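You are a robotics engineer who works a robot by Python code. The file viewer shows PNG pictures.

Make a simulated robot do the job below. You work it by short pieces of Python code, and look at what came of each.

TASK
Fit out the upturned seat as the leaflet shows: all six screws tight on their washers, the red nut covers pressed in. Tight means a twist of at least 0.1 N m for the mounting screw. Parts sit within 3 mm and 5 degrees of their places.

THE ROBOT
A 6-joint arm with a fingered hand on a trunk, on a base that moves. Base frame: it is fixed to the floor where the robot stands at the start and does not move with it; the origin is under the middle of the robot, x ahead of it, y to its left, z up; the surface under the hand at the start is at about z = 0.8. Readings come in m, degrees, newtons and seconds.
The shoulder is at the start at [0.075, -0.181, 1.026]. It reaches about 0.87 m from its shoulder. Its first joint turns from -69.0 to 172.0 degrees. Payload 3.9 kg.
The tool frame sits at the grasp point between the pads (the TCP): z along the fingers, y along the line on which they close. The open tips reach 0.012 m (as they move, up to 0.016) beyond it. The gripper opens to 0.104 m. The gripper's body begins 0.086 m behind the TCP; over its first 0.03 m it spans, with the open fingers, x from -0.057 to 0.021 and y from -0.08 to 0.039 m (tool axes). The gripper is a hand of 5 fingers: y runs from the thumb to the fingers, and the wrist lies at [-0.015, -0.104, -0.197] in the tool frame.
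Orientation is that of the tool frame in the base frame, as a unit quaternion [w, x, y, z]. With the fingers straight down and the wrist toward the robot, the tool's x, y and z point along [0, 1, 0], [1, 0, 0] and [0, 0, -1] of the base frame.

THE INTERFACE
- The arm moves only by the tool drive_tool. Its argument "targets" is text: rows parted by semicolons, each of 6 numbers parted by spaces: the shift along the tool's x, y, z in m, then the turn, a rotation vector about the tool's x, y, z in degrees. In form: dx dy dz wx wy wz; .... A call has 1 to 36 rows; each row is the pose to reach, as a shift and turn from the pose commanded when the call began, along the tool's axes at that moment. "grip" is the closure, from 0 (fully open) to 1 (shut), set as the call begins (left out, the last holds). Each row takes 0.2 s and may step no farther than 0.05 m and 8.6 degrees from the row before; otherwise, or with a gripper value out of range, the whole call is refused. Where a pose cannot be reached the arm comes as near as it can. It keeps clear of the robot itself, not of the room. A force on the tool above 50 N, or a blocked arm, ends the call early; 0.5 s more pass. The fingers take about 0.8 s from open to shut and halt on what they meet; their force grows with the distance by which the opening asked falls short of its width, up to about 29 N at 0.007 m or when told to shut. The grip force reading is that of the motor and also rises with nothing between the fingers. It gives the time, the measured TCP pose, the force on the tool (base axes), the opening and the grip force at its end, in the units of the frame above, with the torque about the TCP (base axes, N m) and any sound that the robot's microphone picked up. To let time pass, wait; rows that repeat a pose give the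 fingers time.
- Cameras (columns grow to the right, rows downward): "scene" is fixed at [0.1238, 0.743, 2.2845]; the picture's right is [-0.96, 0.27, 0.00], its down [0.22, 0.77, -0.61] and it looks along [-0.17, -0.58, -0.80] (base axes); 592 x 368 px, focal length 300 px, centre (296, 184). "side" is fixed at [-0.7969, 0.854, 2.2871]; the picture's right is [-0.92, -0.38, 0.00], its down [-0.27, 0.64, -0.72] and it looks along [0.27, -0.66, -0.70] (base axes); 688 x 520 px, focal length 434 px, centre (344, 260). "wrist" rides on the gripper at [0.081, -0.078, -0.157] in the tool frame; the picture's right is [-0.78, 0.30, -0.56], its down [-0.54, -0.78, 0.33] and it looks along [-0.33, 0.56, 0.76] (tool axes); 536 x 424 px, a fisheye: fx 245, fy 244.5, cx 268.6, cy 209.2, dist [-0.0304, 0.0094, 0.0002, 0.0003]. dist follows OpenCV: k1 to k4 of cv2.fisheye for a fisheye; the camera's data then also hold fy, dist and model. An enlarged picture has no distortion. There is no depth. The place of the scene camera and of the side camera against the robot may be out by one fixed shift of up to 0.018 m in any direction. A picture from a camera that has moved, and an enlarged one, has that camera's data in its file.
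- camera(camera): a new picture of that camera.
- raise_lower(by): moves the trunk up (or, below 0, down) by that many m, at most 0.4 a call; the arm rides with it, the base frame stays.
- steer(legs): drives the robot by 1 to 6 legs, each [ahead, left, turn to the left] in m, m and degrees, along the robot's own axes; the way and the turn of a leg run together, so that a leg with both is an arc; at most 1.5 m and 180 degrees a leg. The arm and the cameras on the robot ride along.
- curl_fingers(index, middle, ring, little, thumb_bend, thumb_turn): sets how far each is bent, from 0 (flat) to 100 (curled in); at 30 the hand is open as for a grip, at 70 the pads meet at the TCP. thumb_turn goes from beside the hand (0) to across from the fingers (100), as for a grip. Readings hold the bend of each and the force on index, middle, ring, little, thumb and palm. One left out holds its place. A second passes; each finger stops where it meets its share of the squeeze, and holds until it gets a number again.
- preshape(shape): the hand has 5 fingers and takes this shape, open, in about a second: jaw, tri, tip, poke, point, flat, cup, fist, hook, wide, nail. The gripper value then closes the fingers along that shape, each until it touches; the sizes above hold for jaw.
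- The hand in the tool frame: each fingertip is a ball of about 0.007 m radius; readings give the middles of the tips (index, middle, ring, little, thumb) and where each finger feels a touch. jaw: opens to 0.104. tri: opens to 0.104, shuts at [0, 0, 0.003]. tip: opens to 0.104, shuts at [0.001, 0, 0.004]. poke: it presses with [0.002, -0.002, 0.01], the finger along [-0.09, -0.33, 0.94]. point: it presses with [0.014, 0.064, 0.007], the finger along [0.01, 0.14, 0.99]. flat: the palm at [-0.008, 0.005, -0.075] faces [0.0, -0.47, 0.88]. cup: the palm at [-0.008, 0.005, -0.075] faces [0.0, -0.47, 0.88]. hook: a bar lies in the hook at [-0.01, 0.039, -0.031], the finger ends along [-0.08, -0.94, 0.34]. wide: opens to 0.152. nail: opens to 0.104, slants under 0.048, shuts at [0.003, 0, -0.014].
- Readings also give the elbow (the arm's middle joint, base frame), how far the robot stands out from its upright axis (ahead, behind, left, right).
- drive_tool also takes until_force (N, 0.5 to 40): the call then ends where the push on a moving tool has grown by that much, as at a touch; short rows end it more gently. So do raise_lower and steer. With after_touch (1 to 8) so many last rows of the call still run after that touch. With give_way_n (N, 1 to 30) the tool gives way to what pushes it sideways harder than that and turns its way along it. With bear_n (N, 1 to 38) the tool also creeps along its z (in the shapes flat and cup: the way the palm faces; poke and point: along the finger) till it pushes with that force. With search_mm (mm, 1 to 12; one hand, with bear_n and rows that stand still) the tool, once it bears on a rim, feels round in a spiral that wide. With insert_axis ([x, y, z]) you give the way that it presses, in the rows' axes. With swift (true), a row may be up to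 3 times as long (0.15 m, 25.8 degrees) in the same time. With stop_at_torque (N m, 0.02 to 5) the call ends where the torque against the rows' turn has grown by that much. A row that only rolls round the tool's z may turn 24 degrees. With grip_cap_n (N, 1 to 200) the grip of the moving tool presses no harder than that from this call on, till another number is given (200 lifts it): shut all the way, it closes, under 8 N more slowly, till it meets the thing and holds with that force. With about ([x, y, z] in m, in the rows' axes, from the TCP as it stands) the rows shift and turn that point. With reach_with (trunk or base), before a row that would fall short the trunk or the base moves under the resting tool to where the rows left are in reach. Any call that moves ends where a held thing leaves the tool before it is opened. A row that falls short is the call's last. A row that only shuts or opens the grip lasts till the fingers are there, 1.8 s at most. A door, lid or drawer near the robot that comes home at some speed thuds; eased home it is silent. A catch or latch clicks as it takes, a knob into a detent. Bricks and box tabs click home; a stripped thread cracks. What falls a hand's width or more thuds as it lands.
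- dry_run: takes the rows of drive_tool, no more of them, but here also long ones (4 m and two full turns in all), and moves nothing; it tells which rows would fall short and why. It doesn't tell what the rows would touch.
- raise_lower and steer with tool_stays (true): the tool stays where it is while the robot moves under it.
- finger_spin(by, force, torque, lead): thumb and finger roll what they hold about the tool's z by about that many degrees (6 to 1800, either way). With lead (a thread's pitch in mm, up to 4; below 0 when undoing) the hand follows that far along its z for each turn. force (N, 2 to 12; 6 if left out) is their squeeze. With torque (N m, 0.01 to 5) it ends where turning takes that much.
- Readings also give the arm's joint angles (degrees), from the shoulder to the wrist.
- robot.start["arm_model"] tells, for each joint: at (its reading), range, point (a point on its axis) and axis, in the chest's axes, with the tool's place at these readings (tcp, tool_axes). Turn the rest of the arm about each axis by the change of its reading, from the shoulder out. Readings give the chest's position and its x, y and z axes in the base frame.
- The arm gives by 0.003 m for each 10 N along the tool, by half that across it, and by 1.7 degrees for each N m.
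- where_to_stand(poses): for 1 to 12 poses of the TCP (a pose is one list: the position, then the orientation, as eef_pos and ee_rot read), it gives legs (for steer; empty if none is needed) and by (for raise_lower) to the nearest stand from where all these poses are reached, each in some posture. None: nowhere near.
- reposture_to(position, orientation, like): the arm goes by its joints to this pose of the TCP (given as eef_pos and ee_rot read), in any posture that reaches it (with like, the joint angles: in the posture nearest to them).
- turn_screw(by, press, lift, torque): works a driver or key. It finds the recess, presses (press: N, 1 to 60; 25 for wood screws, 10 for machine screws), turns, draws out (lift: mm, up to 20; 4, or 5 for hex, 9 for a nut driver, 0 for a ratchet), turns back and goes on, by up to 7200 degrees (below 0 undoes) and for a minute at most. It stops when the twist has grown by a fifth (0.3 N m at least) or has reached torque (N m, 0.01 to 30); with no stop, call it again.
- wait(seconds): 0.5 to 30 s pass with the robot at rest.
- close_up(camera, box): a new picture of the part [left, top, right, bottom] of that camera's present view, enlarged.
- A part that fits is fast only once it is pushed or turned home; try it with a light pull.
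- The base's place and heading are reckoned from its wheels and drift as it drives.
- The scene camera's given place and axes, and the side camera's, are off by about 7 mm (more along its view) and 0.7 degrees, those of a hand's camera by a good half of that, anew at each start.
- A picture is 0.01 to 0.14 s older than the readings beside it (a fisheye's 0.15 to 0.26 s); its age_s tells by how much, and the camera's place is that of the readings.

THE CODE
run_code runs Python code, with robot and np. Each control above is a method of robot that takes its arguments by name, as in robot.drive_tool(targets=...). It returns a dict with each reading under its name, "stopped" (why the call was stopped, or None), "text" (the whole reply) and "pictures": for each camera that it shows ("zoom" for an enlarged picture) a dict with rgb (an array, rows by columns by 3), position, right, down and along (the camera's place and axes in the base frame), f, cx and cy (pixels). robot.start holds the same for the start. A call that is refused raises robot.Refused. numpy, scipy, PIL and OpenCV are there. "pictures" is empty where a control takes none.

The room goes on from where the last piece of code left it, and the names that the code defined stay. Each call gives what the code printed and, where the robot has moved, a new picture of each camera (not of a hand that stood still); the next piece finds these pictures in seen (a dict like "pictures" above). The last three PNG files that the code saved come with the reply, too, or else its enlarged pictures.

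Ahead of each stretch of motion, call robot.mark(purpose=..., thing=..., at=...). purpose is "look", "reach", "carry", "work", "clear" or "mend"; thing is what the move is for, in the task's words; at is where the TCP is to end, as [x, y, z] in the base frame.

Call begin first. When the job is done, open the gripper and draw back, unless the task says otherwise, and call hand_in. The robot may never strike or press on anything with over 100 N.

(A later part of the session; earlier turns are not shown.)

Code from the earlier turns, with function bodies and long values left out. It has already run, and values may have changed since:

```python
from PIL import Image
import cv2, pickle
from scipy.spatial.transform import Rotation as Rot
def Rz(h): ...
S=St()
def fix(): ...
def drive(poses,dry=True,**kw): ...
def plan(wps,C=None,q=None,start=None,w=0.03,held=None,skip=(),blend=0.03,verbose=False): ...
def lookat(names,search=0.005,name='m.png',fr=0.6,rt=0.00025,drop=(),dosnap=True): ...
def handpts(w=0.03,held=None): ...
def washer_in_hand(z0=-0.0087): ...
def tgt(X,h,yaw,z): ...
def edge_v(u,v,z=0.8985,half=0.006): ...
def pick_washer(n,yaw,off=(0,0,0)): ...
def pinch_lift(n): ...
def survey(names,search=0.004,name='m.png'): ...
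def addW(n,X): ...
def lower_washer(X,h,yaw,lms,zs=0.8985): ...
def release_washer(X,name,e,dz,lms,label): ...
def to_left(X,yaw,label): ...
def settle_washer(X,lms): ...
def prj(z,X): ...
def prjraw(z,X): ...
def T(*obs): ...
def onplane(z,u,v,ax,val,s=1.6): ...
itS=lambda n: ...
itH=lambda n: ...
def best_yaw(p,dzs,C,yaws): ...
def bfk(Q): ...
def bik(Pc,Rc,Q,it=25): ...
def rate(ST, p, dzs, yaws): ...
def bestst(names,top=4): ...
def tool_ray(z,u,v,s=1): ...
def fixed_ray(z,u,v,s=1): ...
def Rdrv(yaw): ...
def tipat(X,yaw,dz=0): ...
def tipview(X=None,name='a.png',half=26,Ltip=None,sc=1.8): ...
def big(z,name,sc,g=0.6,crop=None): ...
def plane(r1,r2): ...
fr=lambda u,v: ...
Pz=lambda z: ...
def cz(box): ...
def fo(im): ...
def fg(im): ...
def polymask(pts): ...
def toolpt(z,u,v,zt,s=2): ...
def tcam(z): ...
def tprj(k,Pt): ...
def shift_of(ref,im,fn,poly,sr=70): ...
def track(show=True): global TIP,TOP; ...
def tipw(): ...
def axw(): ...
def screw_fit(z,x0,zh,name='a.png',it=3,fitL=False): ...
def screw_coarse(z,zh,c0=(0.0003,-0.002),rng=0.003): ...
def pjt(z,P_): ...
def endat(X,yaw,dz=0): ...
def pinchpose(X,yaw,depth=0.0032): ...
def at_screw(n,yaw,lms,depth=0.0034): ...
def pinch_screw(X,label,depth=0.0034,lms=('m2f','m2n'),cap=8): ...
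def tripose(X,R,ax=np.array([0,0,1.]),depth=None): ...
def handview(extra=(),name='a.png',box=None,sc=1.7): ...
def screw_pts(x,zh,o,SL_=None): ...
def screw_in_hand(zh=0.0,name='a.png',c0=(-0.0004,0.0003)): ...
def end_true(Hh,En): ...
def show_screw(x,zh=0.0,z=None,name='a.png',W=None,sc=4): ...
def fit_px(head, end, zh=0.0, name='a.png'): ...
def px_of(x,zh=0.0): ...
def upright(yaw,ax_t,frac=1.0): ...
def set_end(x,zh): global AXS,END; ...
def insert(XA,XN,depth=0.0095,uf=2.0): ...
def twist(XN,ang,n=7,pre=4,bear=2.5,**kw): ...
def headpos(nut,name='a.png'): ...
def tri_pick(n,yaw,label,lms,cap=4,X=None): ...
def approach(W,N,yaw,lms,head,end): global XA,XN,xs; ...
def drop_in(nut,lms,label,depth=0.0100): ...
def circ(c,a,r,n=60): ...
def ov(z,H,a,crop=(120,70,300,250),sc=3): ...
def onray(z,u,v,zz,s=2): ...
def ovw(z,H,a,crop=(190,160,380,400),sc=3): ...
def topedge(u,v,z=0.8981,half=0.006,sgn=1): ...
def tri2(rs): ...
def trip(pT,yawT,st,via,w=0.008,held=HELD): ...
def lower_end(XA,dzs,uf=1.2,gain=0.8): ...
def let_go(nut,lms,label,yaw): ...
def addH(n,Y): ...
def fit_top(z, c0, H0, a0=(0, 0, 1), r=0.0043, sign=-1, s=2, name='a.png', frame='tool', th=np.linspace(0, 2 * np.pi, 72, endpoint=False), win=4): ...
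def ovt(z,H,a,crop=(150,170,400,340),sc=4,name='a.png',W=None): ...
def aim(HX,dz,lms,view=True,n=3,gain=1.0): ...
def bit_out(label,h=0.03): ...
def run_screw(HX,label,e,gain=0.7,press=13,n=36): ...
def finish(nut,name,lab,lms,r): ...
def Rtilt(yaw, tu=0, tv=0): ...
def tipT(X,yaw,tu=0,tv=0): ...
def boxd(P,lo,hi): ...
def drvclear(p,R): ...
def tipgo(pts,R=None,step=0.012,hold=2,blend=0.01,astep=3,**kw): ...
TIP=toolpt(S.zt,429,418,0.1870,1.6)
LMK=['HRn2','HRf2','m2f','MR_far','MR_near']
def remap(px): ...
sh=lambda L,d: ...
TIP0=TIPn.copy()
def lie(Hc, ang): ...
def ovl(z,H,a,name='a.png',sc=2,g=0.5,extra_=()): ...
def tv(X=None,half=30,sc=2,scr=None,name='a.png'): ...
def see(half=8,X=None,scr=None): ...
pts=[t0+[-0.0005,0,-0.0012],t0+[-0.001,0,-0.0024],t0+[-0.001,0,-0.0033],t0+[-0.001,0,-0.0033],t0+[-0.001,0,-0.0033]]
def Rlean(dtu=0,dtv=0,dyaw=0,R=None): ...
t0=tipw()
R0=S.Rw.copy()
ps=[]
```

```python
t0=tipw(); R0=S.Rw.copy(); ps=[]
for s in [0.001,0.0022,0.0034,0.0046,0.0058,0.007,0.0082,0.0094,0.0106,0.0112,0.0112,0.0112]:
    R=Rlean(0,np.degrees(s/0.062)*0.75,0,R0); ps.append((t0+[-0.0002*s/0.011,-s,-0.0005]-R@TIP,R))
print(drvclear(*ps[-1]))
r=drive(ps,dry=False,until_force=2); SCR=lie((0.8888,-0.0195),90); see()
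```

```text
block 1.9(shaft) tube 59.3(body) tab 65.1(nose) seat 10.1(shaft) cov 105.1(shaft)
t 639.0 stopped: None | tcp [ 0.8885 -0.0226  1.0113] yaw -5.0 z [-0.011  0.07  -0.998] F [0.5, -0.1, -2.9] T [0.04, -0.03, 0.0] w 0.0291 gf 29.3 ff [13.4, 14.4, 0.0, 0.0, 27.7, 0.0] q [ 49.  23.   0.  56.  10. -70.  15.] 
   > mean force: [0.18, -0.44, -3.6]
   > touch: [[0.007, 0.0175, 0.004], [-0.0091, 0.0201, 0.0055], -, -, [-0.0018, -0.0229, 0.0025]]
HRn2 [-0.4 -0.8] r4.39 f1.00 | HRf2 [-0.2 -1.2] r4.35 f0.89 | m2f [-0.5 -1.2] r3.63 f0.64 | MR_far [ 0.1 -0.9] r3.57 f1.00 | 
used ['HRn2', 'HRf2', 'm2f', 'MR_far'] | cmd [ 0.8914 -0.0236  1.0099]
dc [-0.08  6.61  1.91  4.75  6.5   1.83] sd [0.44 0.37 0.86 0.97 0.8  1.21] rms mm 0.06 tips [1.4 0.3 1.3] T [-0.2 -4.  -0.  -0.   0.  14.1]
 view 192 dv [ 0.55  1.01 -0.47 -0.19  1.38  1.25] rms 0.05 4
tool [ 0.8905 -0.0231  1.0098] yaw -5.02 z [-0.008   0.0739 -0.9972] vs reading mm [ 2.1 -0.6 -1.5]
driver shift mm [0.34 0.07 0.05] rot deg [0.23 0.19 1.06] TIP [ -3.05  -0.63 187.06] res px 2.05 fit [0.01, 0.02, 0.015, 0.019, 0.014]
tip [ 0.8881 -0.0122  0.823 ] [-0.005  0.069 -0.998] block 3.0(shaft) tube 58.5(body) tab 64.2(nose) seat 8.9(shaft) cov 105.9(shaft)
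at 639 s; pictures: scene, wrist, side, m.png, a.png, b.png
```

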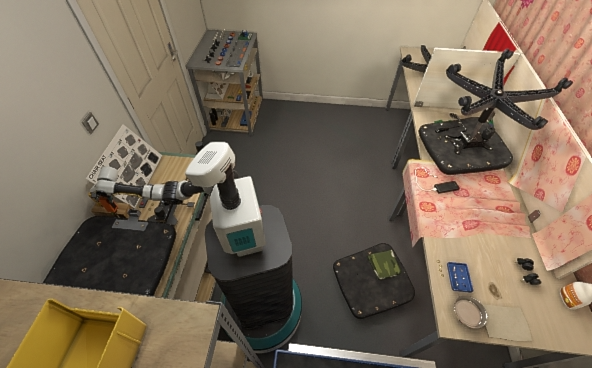

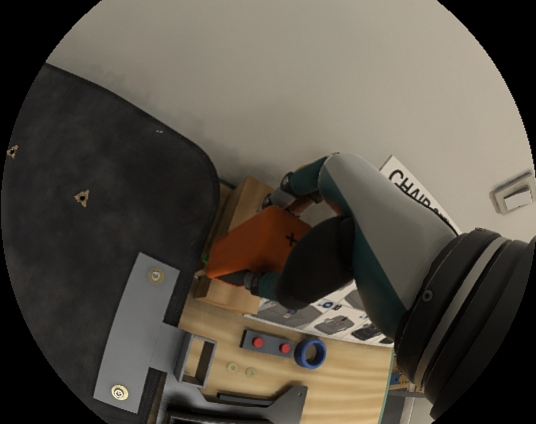

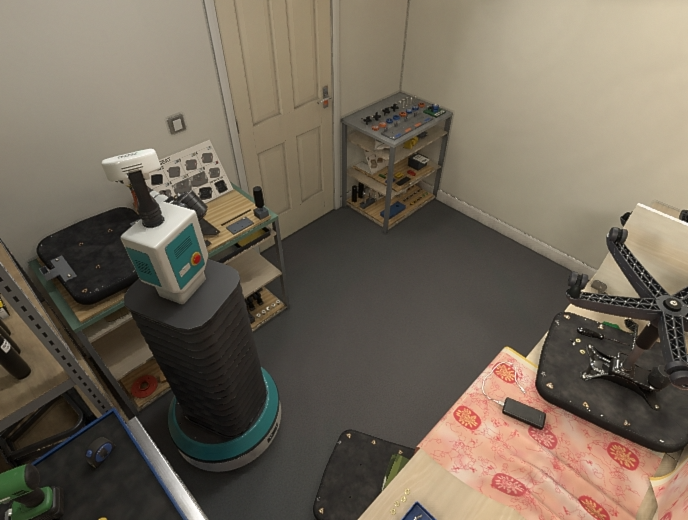

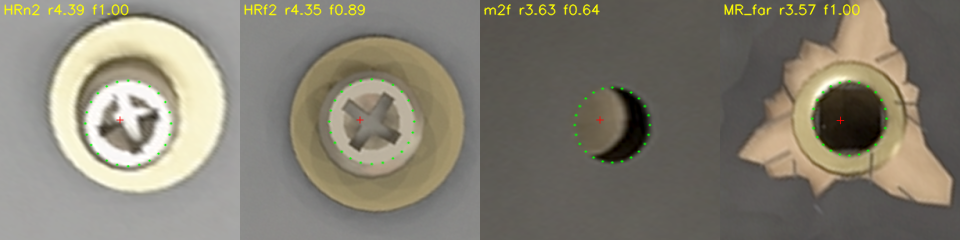

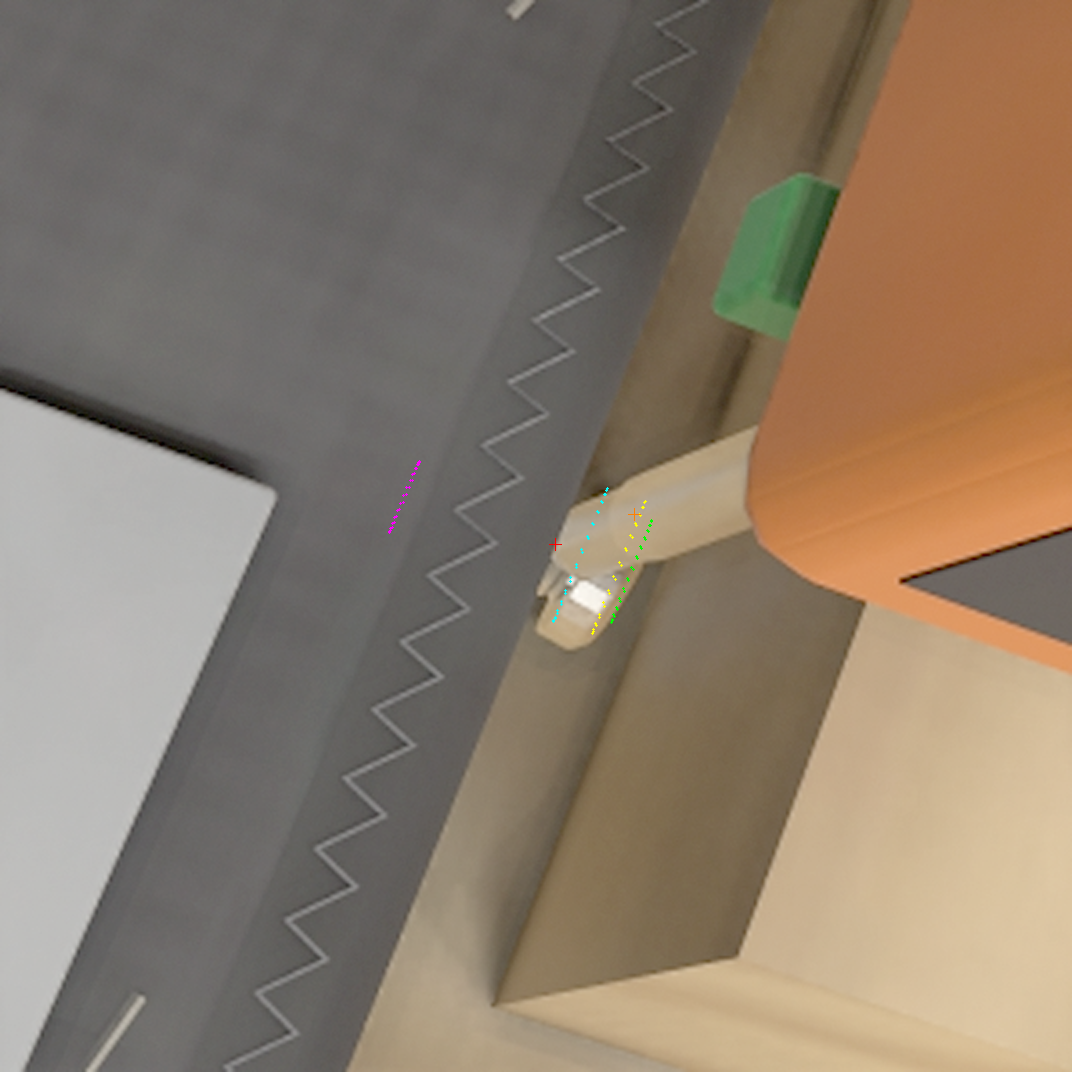

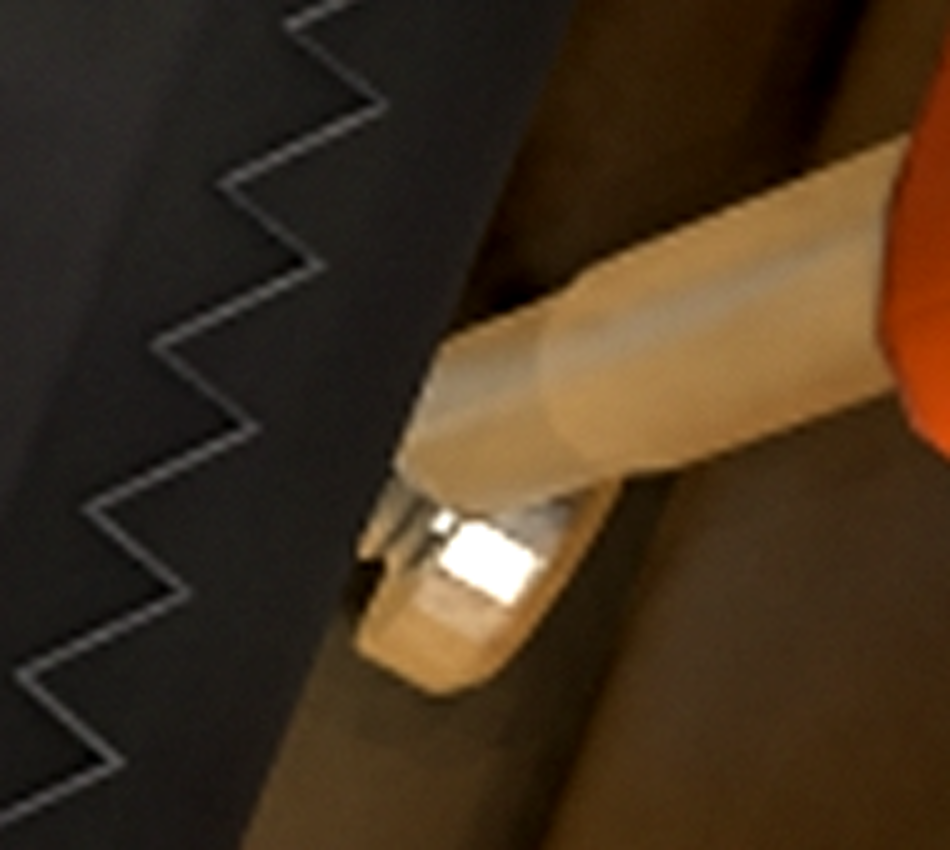

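```python
t0=tipw(); R0=S.Rw.copy()
pts=[t0+[0.001,0.0012,0.0006],t0+[0.004,0.0014,0.0006],t0+[0.0072,0.0012,0.0],t0+[0.0076,0.001,-0.0025],t0+[0.0076,0.001,-0.005],t0+[0.007,0.0008,-0.0058]]
pts+=[t0+[0.007-s,0.0008-s*0.15,-0.0058] for s in (0.0012,0.0024,0.0036,0.0048,0.006,0.0072,0.0084,0.0096,0.0105,0.0105,0.0105)]
r=drive([(p-R0@TIP,R0) for p in pts],dry=False,until_force=2); SCR=lie((0.877,-0.0175),65); see()
```

```text
t 642.5 stopped: None | tcp [ 0.8874 -0.0244  1.005 ] yaw -5.1 z [-0.011  0.07  -0.997] F [-0.3, -0.2, -3.4] T [0.0, 0.02, -0.03] w 0.0291 gf 29.0 ff [13.5, 14.4, 0.0, 0.0, 27.7, 0.0] q [ 48.  23.   0.  56.  10. -69.  16.] 
   > mean force: [-0.12, -0.33, -3.25]
   > touch: [[0.0075, 0.0173, 0.0034], [-0.0091, 0.0198, 0.0049], -, -, [-0.002, -0.023, 0.0026]]
HRn2 [-0.6 -0.2] r4.40 f1.00 | HRf2 [-0.1 -0.3] r4.36 f0.90 | m2f [-0.7 -1.5] r3.67 f0.69 | MR_far [0.1 0. ] r3.57 f1.00 | 
used ['HRn2', 'HRf2', 'm2f', 'MR_far'] | cmd [ 0.887  -0.0239  1.004 ]
dc [-0.09  6.61  1.91  4.77  6.49  1.83] sd [0.44 0.37 0.86 0.97 0.79 1.21] rms mm 0.06 tips [1.4 0.3 1.3] T [-0.2 -4.  -0.  -0.   0.  14.1]
 view 193 dv [ 0.15 -0.12 -0.92  1.4  -0.27  0.49] rms 0.01 4
tool [ 0.8881 -0.0251  1.0038] yaw -5.05 z [-0.0072  0.0732 -0.9973] vs reading mm [ 0.7 -0.7 -1.1]
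driver shift mm [0.35 0.09 0.1 ] rot deg [ 0.21 -0.01  1.08] TIP [ -3.67  -0.54 187.1 ] res px 0.84 fit [0.021, 0.019, 0.017, 0.027, 0.018]
tip [ 0.8859 -0.015   0.817 ] [-0.004  0.065 -0.998] block 0.2(shaft) tube 54.2(body) tab 60.6(nose) seat 11.8(shaft) cov 102.2(shaft)
at 643 s; pictures: scene, wrist, side, m.png, a.png, b.png
```

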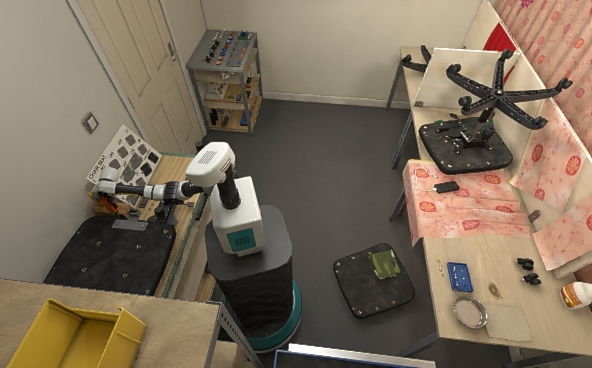

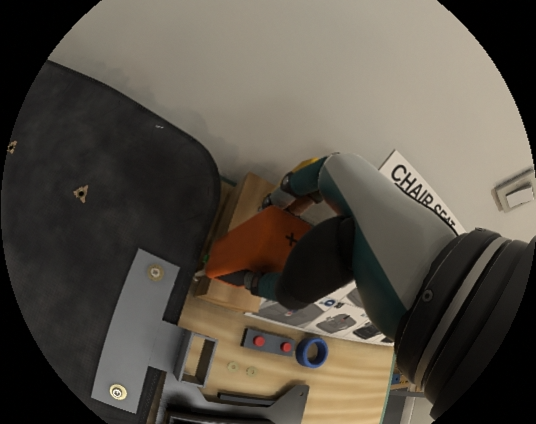

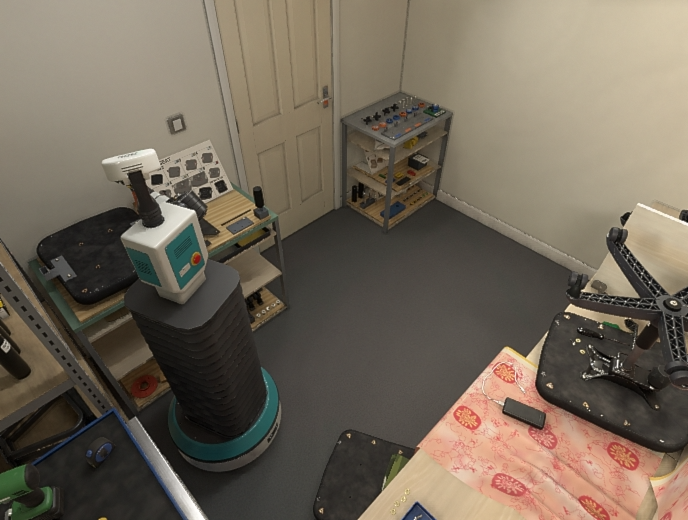

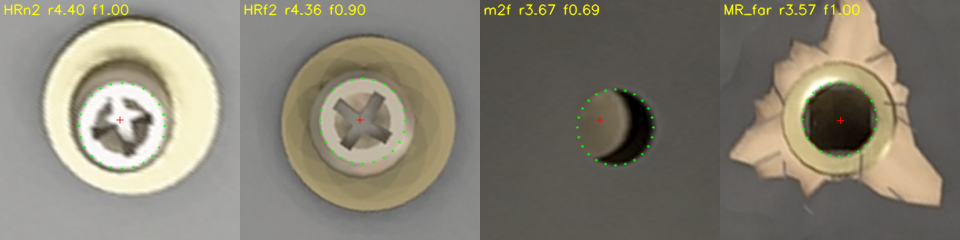

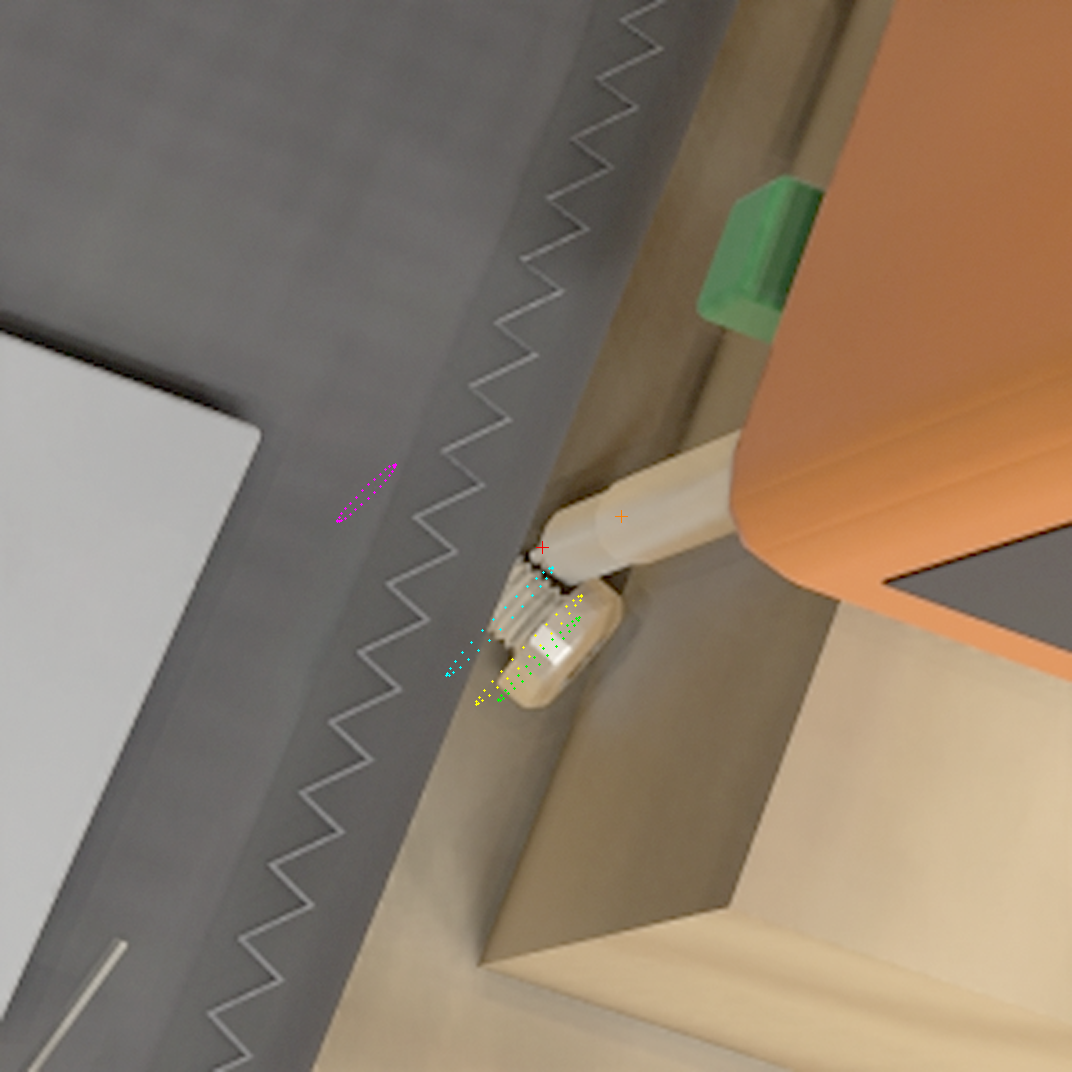

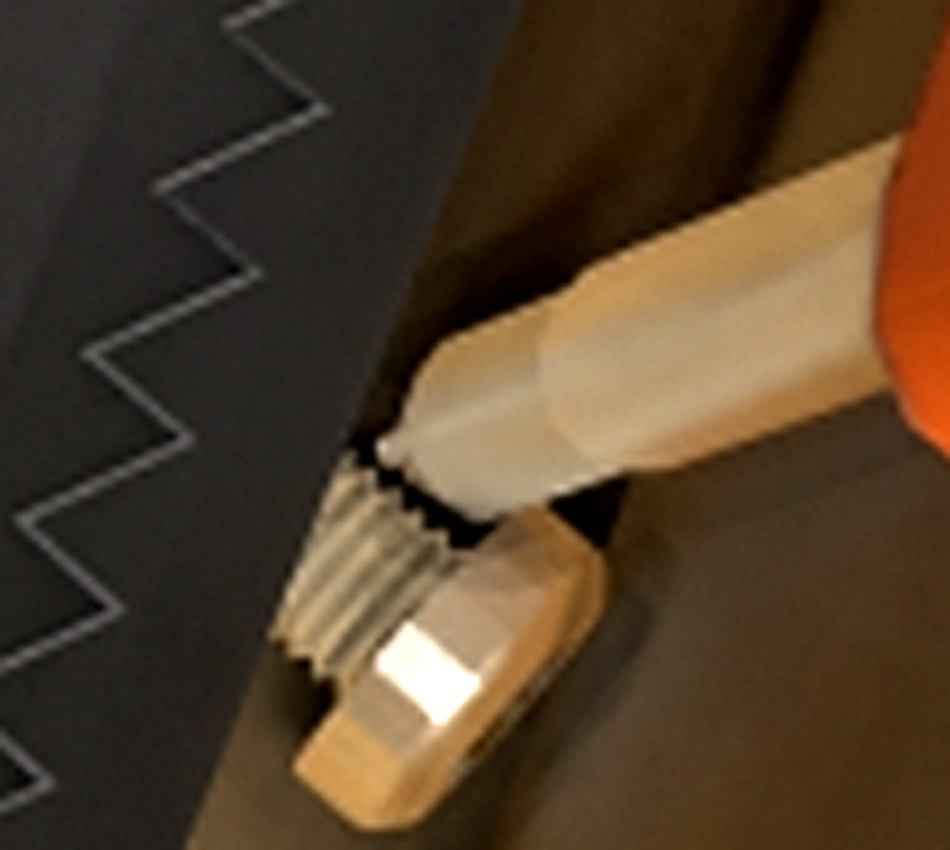

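```python
t0=tipw(); R0=S.Rw.copy(); ps=[]
for s in list(np.arange(0.001,0.0125,0.0013))+[0.013]*3:
    R=Rlean(0,min(s/0.005,1)*1.2,0,R0); ps.append((t0+[-s,0,0]-R@TIP,R))
r=drive(ps,dry=False,until_force=2); SCR=lie((0.8645,-0.019),50); see()
```

```text
t 645.1 stopped: None | tcp [ 0.8717 -0.0204  1.0041] yaw -5.1 z [-0.011  0.05  -0.999] F [1.0, 0.1, -2.3] T [-0.02, 0.01, -0.02] w 0.0291 gf 29.1 ff [13.4, 14.3, 0.0, 0.1, 27.8, 0.0] q [ 44.  23.   0.  62.   9. -72.  17.] 
   > mean force: [-0.23, 0.23, -3.05]
   > touch: [[0.008, 0.0187, 0.0042], [-0.0088, 0.02, 0.0045], -, -, [-0.0015, -0.0233, 0.0027]]
HRn2 [-1.   0.4] r4.38 f1.00 | HRf2 [-1.2  0.3] r4.33 f0.85 | m2f [-1.1  0.5] r3.65 f0.69 | MR_far [-1.2  0.1] r3.56 f0.97 | 
used ['HRn2', 'HRf2', 'm2f', 'MR_far'] | cmd [ 0.8751 -0.0211  1.004 ]
dc [-0.1   6.62  1.91  4.8   6.47  1.8 ] sd [0.44 0.37 0.86 0.96 0.79 1.2 ] rms mm 0.06 tips [1.4 0.3 1.3] T [-0.2 -4.  -0.   0.   0.  14.1]
 view 194 dv [ 0.84 -0.37  0.32  0.24 -0.61  0.34] rms 0.02 4
tool [ 0.874  -0.0203  1.0049] yaw -5.05 z [-0.0074  0.0521 -0.9986] vs reading mm [2.2 0.1 0.8]
driver shift mm [0.36 0.1  0.1 ] rot deg [0.24 0.07 1.07] TIP [ -3.4   -0.63 187.1 ] res px 1.05 fit [0.016, 0.019, 0.016, 0.02, 0.015]
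tip [ 0.8717 -0.0139  0.8179] [-0.005  0.045 -0.999] block 2.6(shaft) tube 41.4(body) tab 47.0(nose) seat 10.0(shaft) cov 97.9(shaft)
at 645 s; pictures: scene, wrist, side, m.png, a.png, b.png
```

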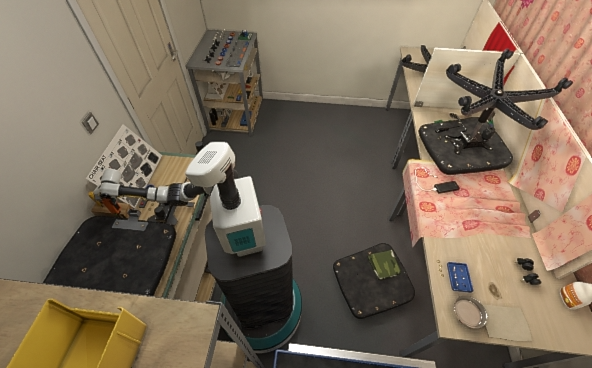

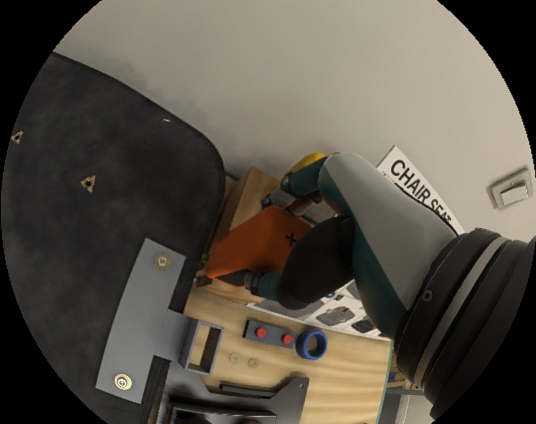

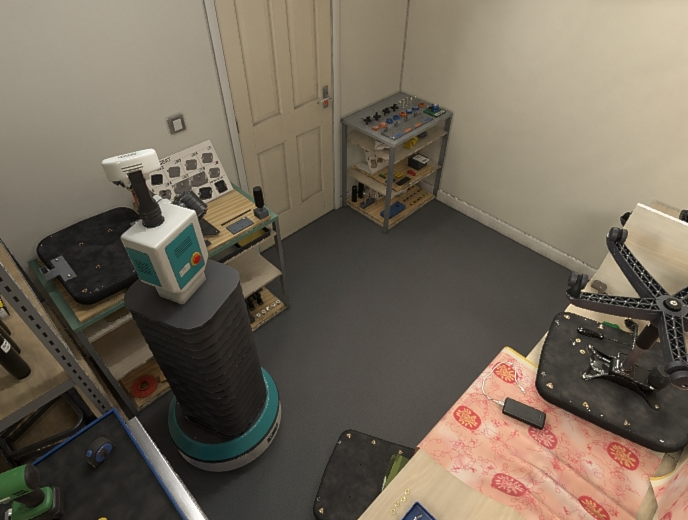

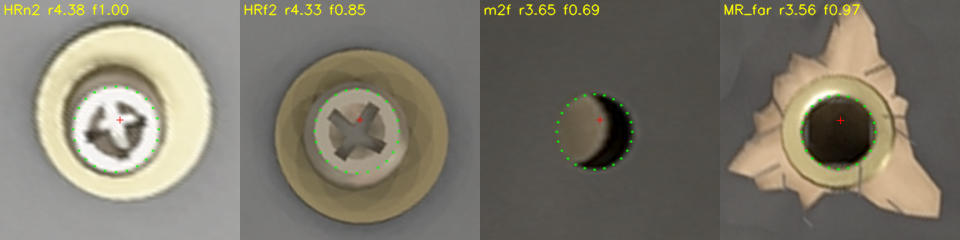

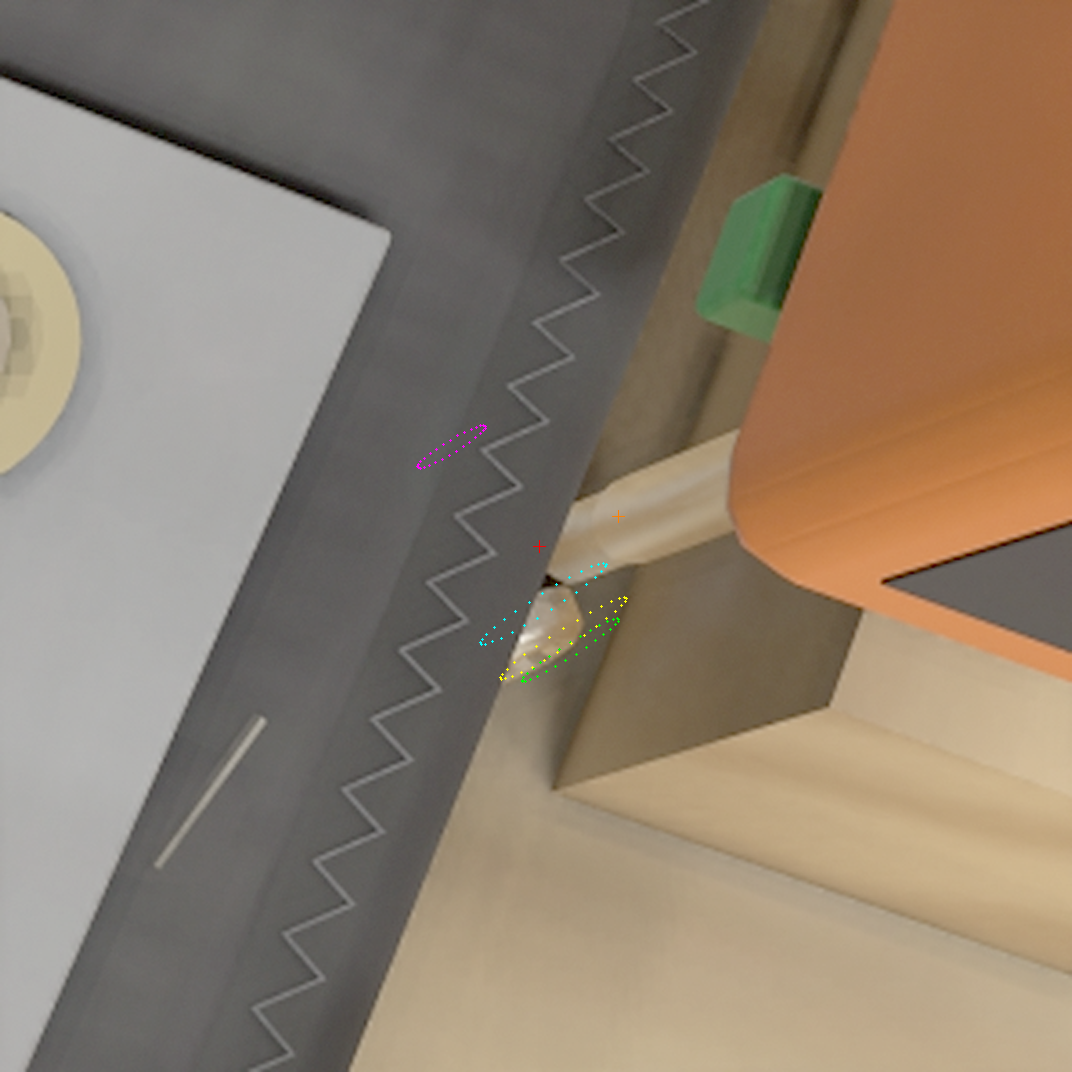

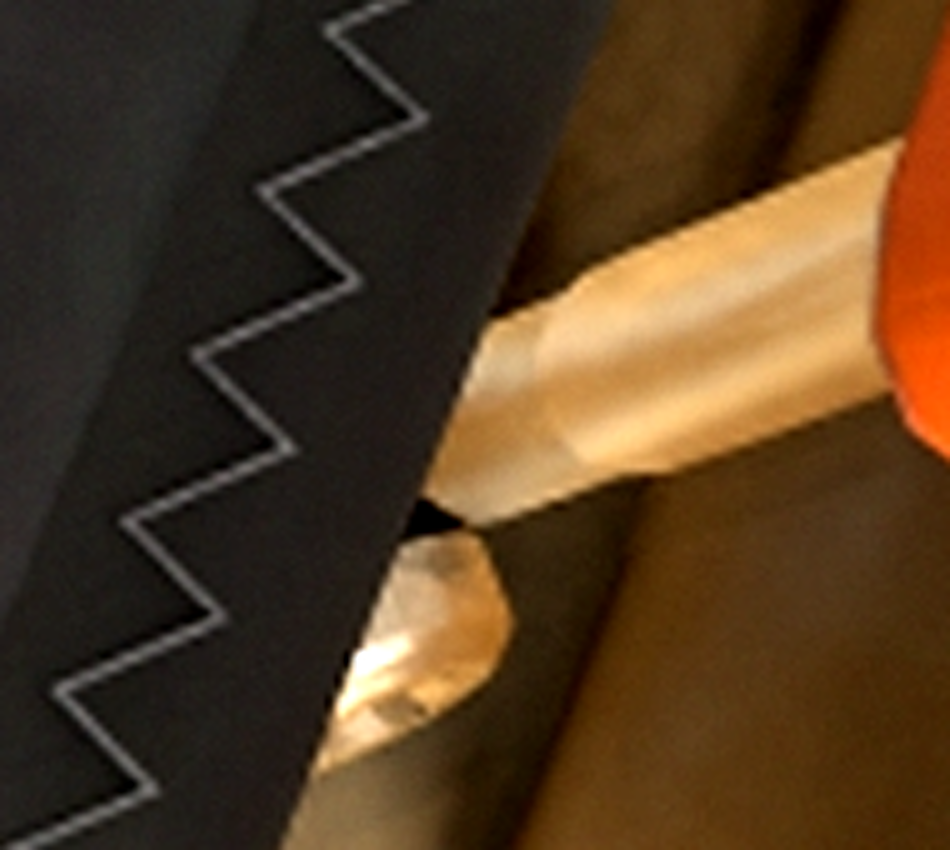

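```python
t0=tipw()
for yw in (15,25,35):
    wps=[tipT(t0+[-0.005,0,0],yw,0,-3),tipT([0.85,-0.014,0.823],yw,0,-4),tipT([0.83,-0.03,0.823],yw,5,-14),tipT([0.80,-0.055,0.823],yw,5,-14),tipT([0.785,-0.08,0.823],yw,3,-8)]
    print(yw,plan(wps,w=0.015,skip=('driver',),blend=0.004))
    for p,R in wps: print('    ',(p+R@TIP).round(3),'cam',(p+R@[0.081,-0.078,-0.157]).round(3),drvclear(p,R))
```

```text
15 n 8 margin 42 err 0.0001 elbow_z 1.13 maxdq 12 det -32..-22 q [ 24.  47.   0.  81.  52. -72.   3.]
    leaf 0.058(hand6@4), ydrv 0.068(hand3@0), tubeR 0.071(tip@3), seat 0.101(tip@1)
     [ 0.867 -0.014  0.818] cam [0.772 0.027 1.165] block 2.1(shaft) tube 35.2(body) tab 41.7(nose) seat 10.2(shaft) cov 96.1(shaft)
     [ 0.85  -0.014  0.823] cam [0.755 0.021 1.171] block 2.6(shaft) tube 23.0(nose) tab 28.1(nose) seat 10.7(shaft) cov 92.3(shaft)
     [ 0.83  -0.03   0.823] cam [ 0.766 -0.057  1.179] block 14.9(shaft) tube 14.9(bar) tab 30.7(nose) seat 30.9(shaft) cov 71.2(shaft)
     [ 0.8   -0.055  0.823] cam [ 0.736 -0.082  1.179] block 40.1(nose) tube 17.6(bar) tab 45.2(bar) seat 55.2(shaft) cov 47.0(shaft)
     [ 0.785 -0.08   0.823] cam [ 0.708 -0.069  1.177] block 56.9(nose) tube 31.5(bar) tab 57.0(bar) seat 75.1(bar) cov 27.5(shaft)
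25 n 10 margin 41 err 0.0002 elbow_z 1.13 maxdq 11 det -32..-22 q [ 26.  48.   0.  77.  60. -72. -10.]
    leaf 0.054(hand6@6), ydrv 0.068(hand3@0), tubeR 0.071(tip@5), seat 0.101(tip@2)
     [ 0.867 -0.014  0.818] cam [0.763 0.01  1.165] block 2.1(shaft) tube 33.8(body) tab 41.7(nose) seat 10.2(shaft) cov 96.1(shaft)
     [ 0.85  -0.014  0.823] cam [0.746 0.004 1.17 ] block 2.6(shaft) tube 22.6(bar) tab 28.1(nose) seat 10.7(shaft) cov 92.3(shaft)
     [ 0.83  -0.03   0.823] cam [ 0.757 -0.074  1.176] block 14.9(shaft) tube 11.8(bar) tab 30.7(nose) seat 30.9(shaft) cov 71.2(shaft)
     [ 0.8   -0.055  0.823] cam [ 0.727 -0.099  1.176] block 40.1(nose) tube 18.8(bar) tab 45.7(nose) seat 55.2(shaft) cov 47.0(shaft)
     [ 0.785 -0.08   0.823] cam [ 0.699 -0.087  1.175] block 56.9(nose) tube 32.6(bar) tab 58.0(bar) seat 76.1(bar) cov 27.5(shaft)
35 n 11 margin 38 err 0.0000 elbow_z 1.13 maxdq 14 det -32..-18 q [ 30.  48.   0.  72.  67. -75. -24.]
    leaf 0.051(hand6@7), ydrv 0.068(hand3@0), tubeR 0.072(tip@6), seat 0.101(tip@2)
     [ 0.867 -0.014  0.818] cam [ 0.757 -0.009  1.164] block 2.1(shaft) tube 33.0(body) tab 41.7(nose) seat 10.2(shaft) cov 96.1(shaft)
     [ 0.85  -0.014  0.823] cam [ 0.74  -0.015  1.169] block 2.6(shaft) tube 19.6(bar) tab 28.1(nose) seat 10.7(shaft) cov 92.3(shaft)
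     [ 0.83  -0.03   0.823] cam [ 0.751 -0.092  1.171] block 14.9(shaft) tube 9.1(bar) tab 30.7(nose) seat 30.9(shaft) cov 71.2(shaft)
     [ 0.8   -0.055  0.823] cam [ 0.721 -0.117  1.171] block 36.7(bar) tube 20.4(bar) tab 45.7(nose) seat 55.2(shaft) cov 47.0(shaft)
     [ 0.785 -0.08   0.823] cam [ 0.694 -0.105  1.173] block 56.9(nose) tube 34.3(bar) tab 59.5(bar) seat 77.6(bar) cov 27.5(shaft)
at 645 s; pictures: none, as the robot has not moved
```

```python
t0=tipw(); R0=S.Rw.copy(); ps=[]
for s in [0.001,0.0023,0.0036,0.0049,0.006,0.007,0.007]: ps.append((t0+[-s,-s*0.12,0]-R0@TIP,R0))
t1=t0+[-0.007,-0.0008,0]
ps+=[(t1+d-R0@TIP,R0) for d in ([0.001,0,0.002],[0.0012,0,0.007],[0.001,0.001,0.0115])]
for f in (0.15,0.35,0.55,0.75,0.92,1,1,1):
    R=Rtilt(-5+35*f,0,-2.6-3.4*f); ps.append((t1+[0.001-0.004*f,0.001+0.005*f,0.012]-R@TIP,R))
print(drvclear(*ps[-1]))
r=drive(ps,dry=True,until_force=2.5); SCR=lie((0.857,-0.0125),32); see(half=16)
```

```text
block 5.0(shaft) tube 33.3(bar) tab 41.5(nose) seat 5.6(shaft) cov 99.7(shaft)
t 649.2 stopped: None | tcp [ 0.8601 -0.0259  1.0172] yaw 30.0 z [-0.002  0.108 -0.994] F [0.1, 0.0, -2.4] T [-0.02, 0.01, -0.01] w 0.0291 gf 29.1 ff [13.2, 14.3, 0.0, 0.1, 27.8, 0.0] q [ 45.  32.   0.  62.  43. -74. -21.] 
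   > mean force: [0.29, 0.08, -3.6]
   > touch: [[0.0081, 0.0179, 0.0044], [-0.009, 0.0198, 0.0051], -, -, [-0.0018, -0.0229, 0.0028]]
HRn2 [-1.6 -1.1] r4.34 f1.00 | HRf2 [-1.8 -1.4] r4.33 f0.94 | MR_far [-1.9 -1.6] r3.56 f0.99 | MR_near [-1.6 -1.2] r3.42 f0.54 | 
used ['HRn2', 'HRf2', 'MR_far'] | cmd [ 0.8616 -0.0258  1.0162]
dc [-0.08  6.62  2.    4.74  6.5   1.89] sd [0.44 0.36 0.86 0.96 0.79 1.2 ] rms mm 0.06 tips [1.4 0.3 1.3] T [-0.  -4.  -0.   0.   0.  14.2]
 view 195 dv [ 1.07  1.01  0.33  0.14 -1.84  0.74] rms 0.03 3
tool [ 0.8617 -0.0248  1.0162] yaw 29.95 z [-0.0005  0.1094 -0.994 ] vs reading mm [ 1.5  1.1 -1.1]
driver shift mm [0.42 0.02 0.07] rot deg [ 0.29 -0.12  1.11] TIP [ -3.97  -0.9  187.06] res px 0.99 fit [0.019, 0.022, 0.034, 0.024, 0.024]
tip [ 0.8629 -0.0082  0.8298] [ 0.006  0.102 -0.995] block 5.7(shaft) tube 33.9(bar) tab 42.0(nose) seat 5.0(shaft) cov 100.5(shaft)
at 649 s; pictures: scene, wrist, side, m.png, a.png, b.png
```

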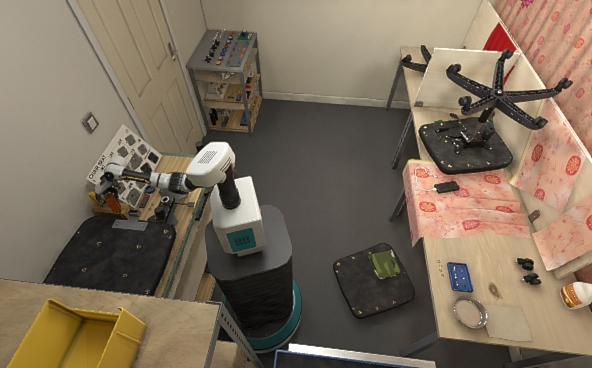

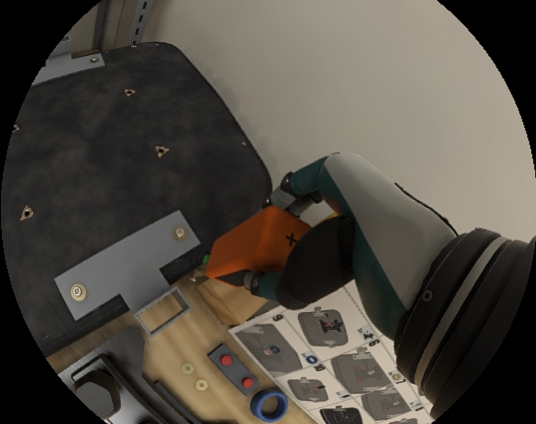

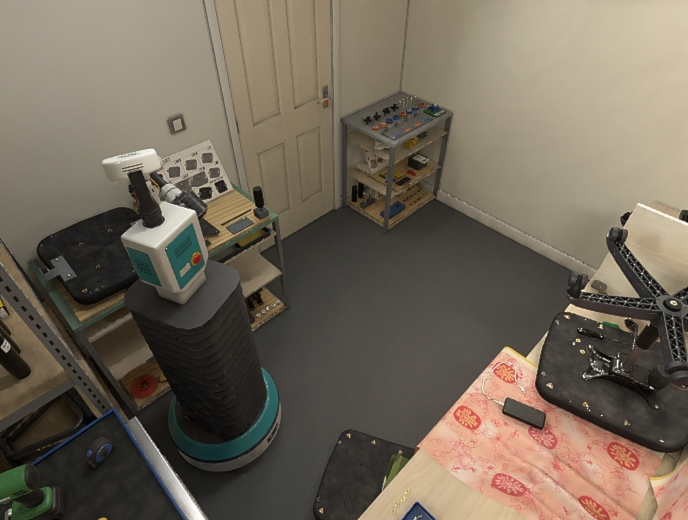

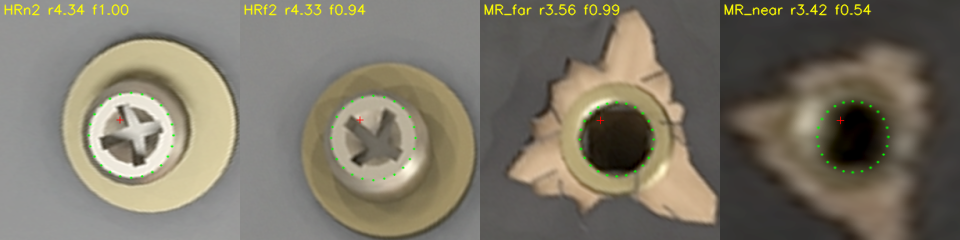

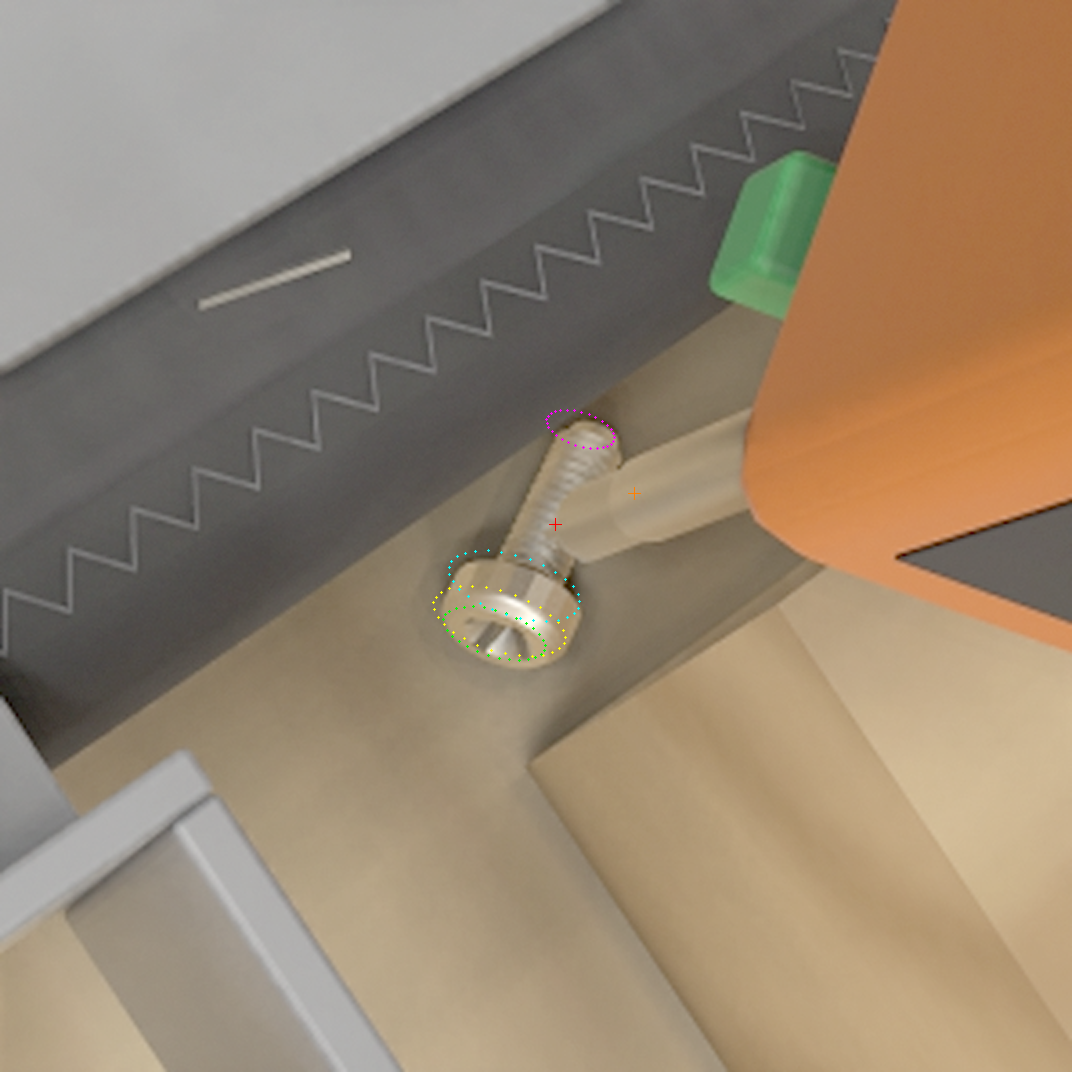

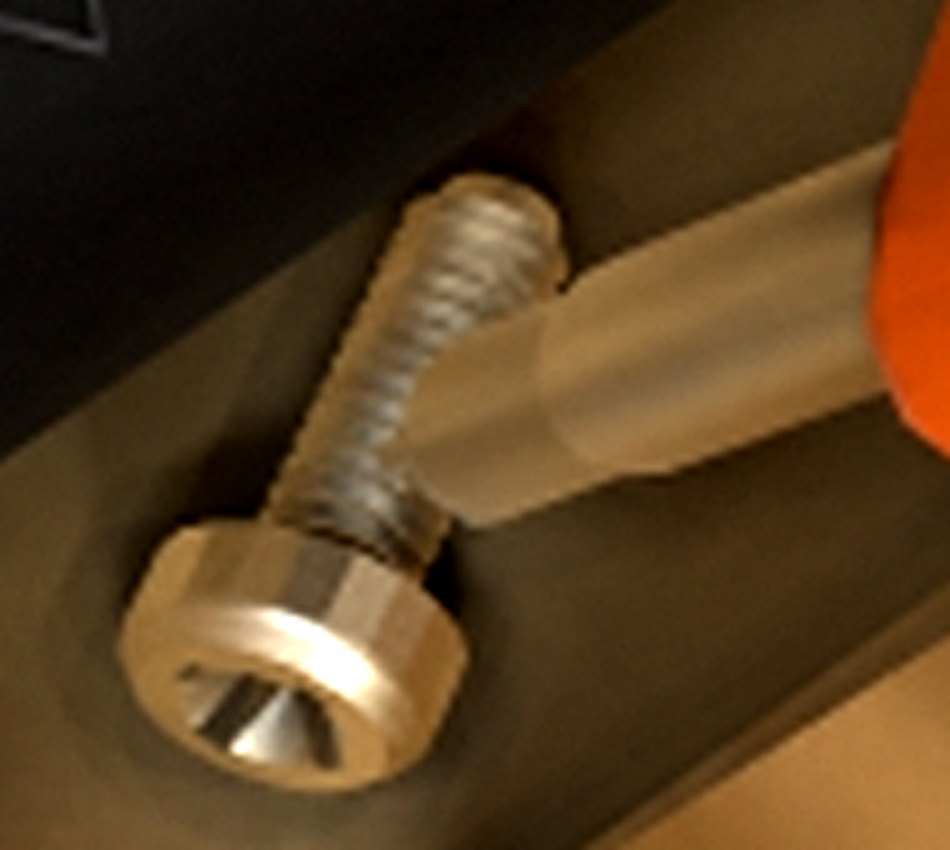

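```python
dT=toolpt(S.zt,546.5,535,TIP[2],2)-TIP; print(dT*1000); TIP0=TIP0+dT; TIP=TIP+dT
def fitlie(hp,ep,z=None,sc=2):
    z=z or S.zt; H=onray(z,*hp,0.8202,sc); E=onray(z,*ep,0.8174,sc); d=E-H; ang=np.degrees(np.arctan2(d[1],d[0])); print('head',H.round(4),'heading %.1f len %.1f'%(ang,np.linalg.norm(d)*1000)); return lie(H,ang)
def rel(scr=None):
    H,a=scr or SCR; a2=a[:2]/np.linalg.norm(a[:2]); d=(tipw()-H)[:2]; print('tip behind head top %.1f, to the left of shank heading %.1f, z %.4f'%(d@a2*1000,(a2[0]*d[1]-a2[1]*d[0])*1000,tipw()[2]))
SCR=fitlie((499,640),(589,440)); rel()
H,a=SCR; a2=np.r_[a[:2]/np.linalg.norm(a[:2]),0]; n2=np.array([-a2[1],a2[0],0])
X=H+a2*0.0085+n2*0.0003; X[2]=0.8229; t0=tipw(); R1=Rtilt(30,-2,-3)
ps=[(t0+(X-t0)*[f,f,g]-R@TIP,R) for f,g,R in [(0.5,0.15,Rtilt(30,-1,-4.5)),(1,0.35,R1),(1,0.6,R1),(1,0.85,R1),(1,1,R1),(1,1,R1),(1,1,R1)]]
print(drvclear(*ps[-1]))
r=drive(ps,dry=False,until_force=1.5); LMK=['HRn2','HRf2','m2f','MR_far','MR_near','ML_far']; see(); rel()
```

```text
[ 0.2241 -1.0544  0.    ]
head [ 0.857  -0.0132  0.8202] heading 30.8 len 19.0
tip behind head top 6.5, to the left of shank heading 1.6, z 0.8298
block 7.6(shaft) tube 30.1(body) tab 37.9(nose) seat 4.7(shaft) cov 100.6(shaft)
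t 650.8 stopped: None | tcp [ 0.8562 -0.0162  1.0113] yaw 30.1 z [ 0.025  0.057 -0.998] F [0.0, -0.7, -2.6] T [0.01, 0.01, 0.02] w 0.0291 gf 28.9 ff [13.4, 14.3, 0.0, 0.1, 27.8, 0.1] q [ 42.  31.   0.  66.  39. -73. -20.] 
   > mean force: [0.0, 0.05, -3.18]
   > touch: [[0.0083, 0.018, 0.0035], [-0.0092, 0.0203, 0.0053], -, -, [-0.002, -0.0235, 0.0035]]
HRn2 [-0.3 -0.5] r4.33 f1.00 | HRf2 [-0.8 -0.5] r4.31 f0.93 | MR_far [-1.1 -1. ] r3.54 f0.99 | MR_near [-0.5 -1.1] r3.61 f0.50 | ML_far [-1.2 -1.6] r3.53 f0.88 | 
used ['HRn2', 'HRf2', 'MR_far', 'ML_far'] | cmd [ 0.8579 -0.0159  1.0098]
dc [-0.08  6.62  2.02  4.72  6.53  1.93] sd [0.44 0.36 0.85 0.96 0.79 1.2 ] rms mm 0.06 tips [1.4 0.3 1.3] T [ 0.  -4.  -0.   0.   0.  14.1]
 view 196 dv [ 0.01  0.2   0.74  0.68 -1.37 -0.59] rms 0.03 4
tool [ 0.8583 -0.0164  1.0096] yaw 30.11 z [ 0.0278  0.0595 -0.9978] vs reading mm [ 2.  -0.3 -1.6]
driver shift mm [0.4  0.01 0.07] rot deg [0.31 0.01 1.15] TIP [ -3.31  -2.03 187.06] res px 0.95 fit [0.017, 0.019, 0.036, 0.021, 0.024]
tip [ 0.8634 -0.0091  0.8227] [ 0.029  0.052 -0.998] block 7.1(shaft) tube 30.1(body) tab 37.6(nose) seat 5.3(shaft) cov 99.9(shaft)
tip behind head top 7.5, to the left of shank heading 0.2, z 0.8227
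at 651 s; pictures: scene, wrist, side, m.png, a.png, b.png
```

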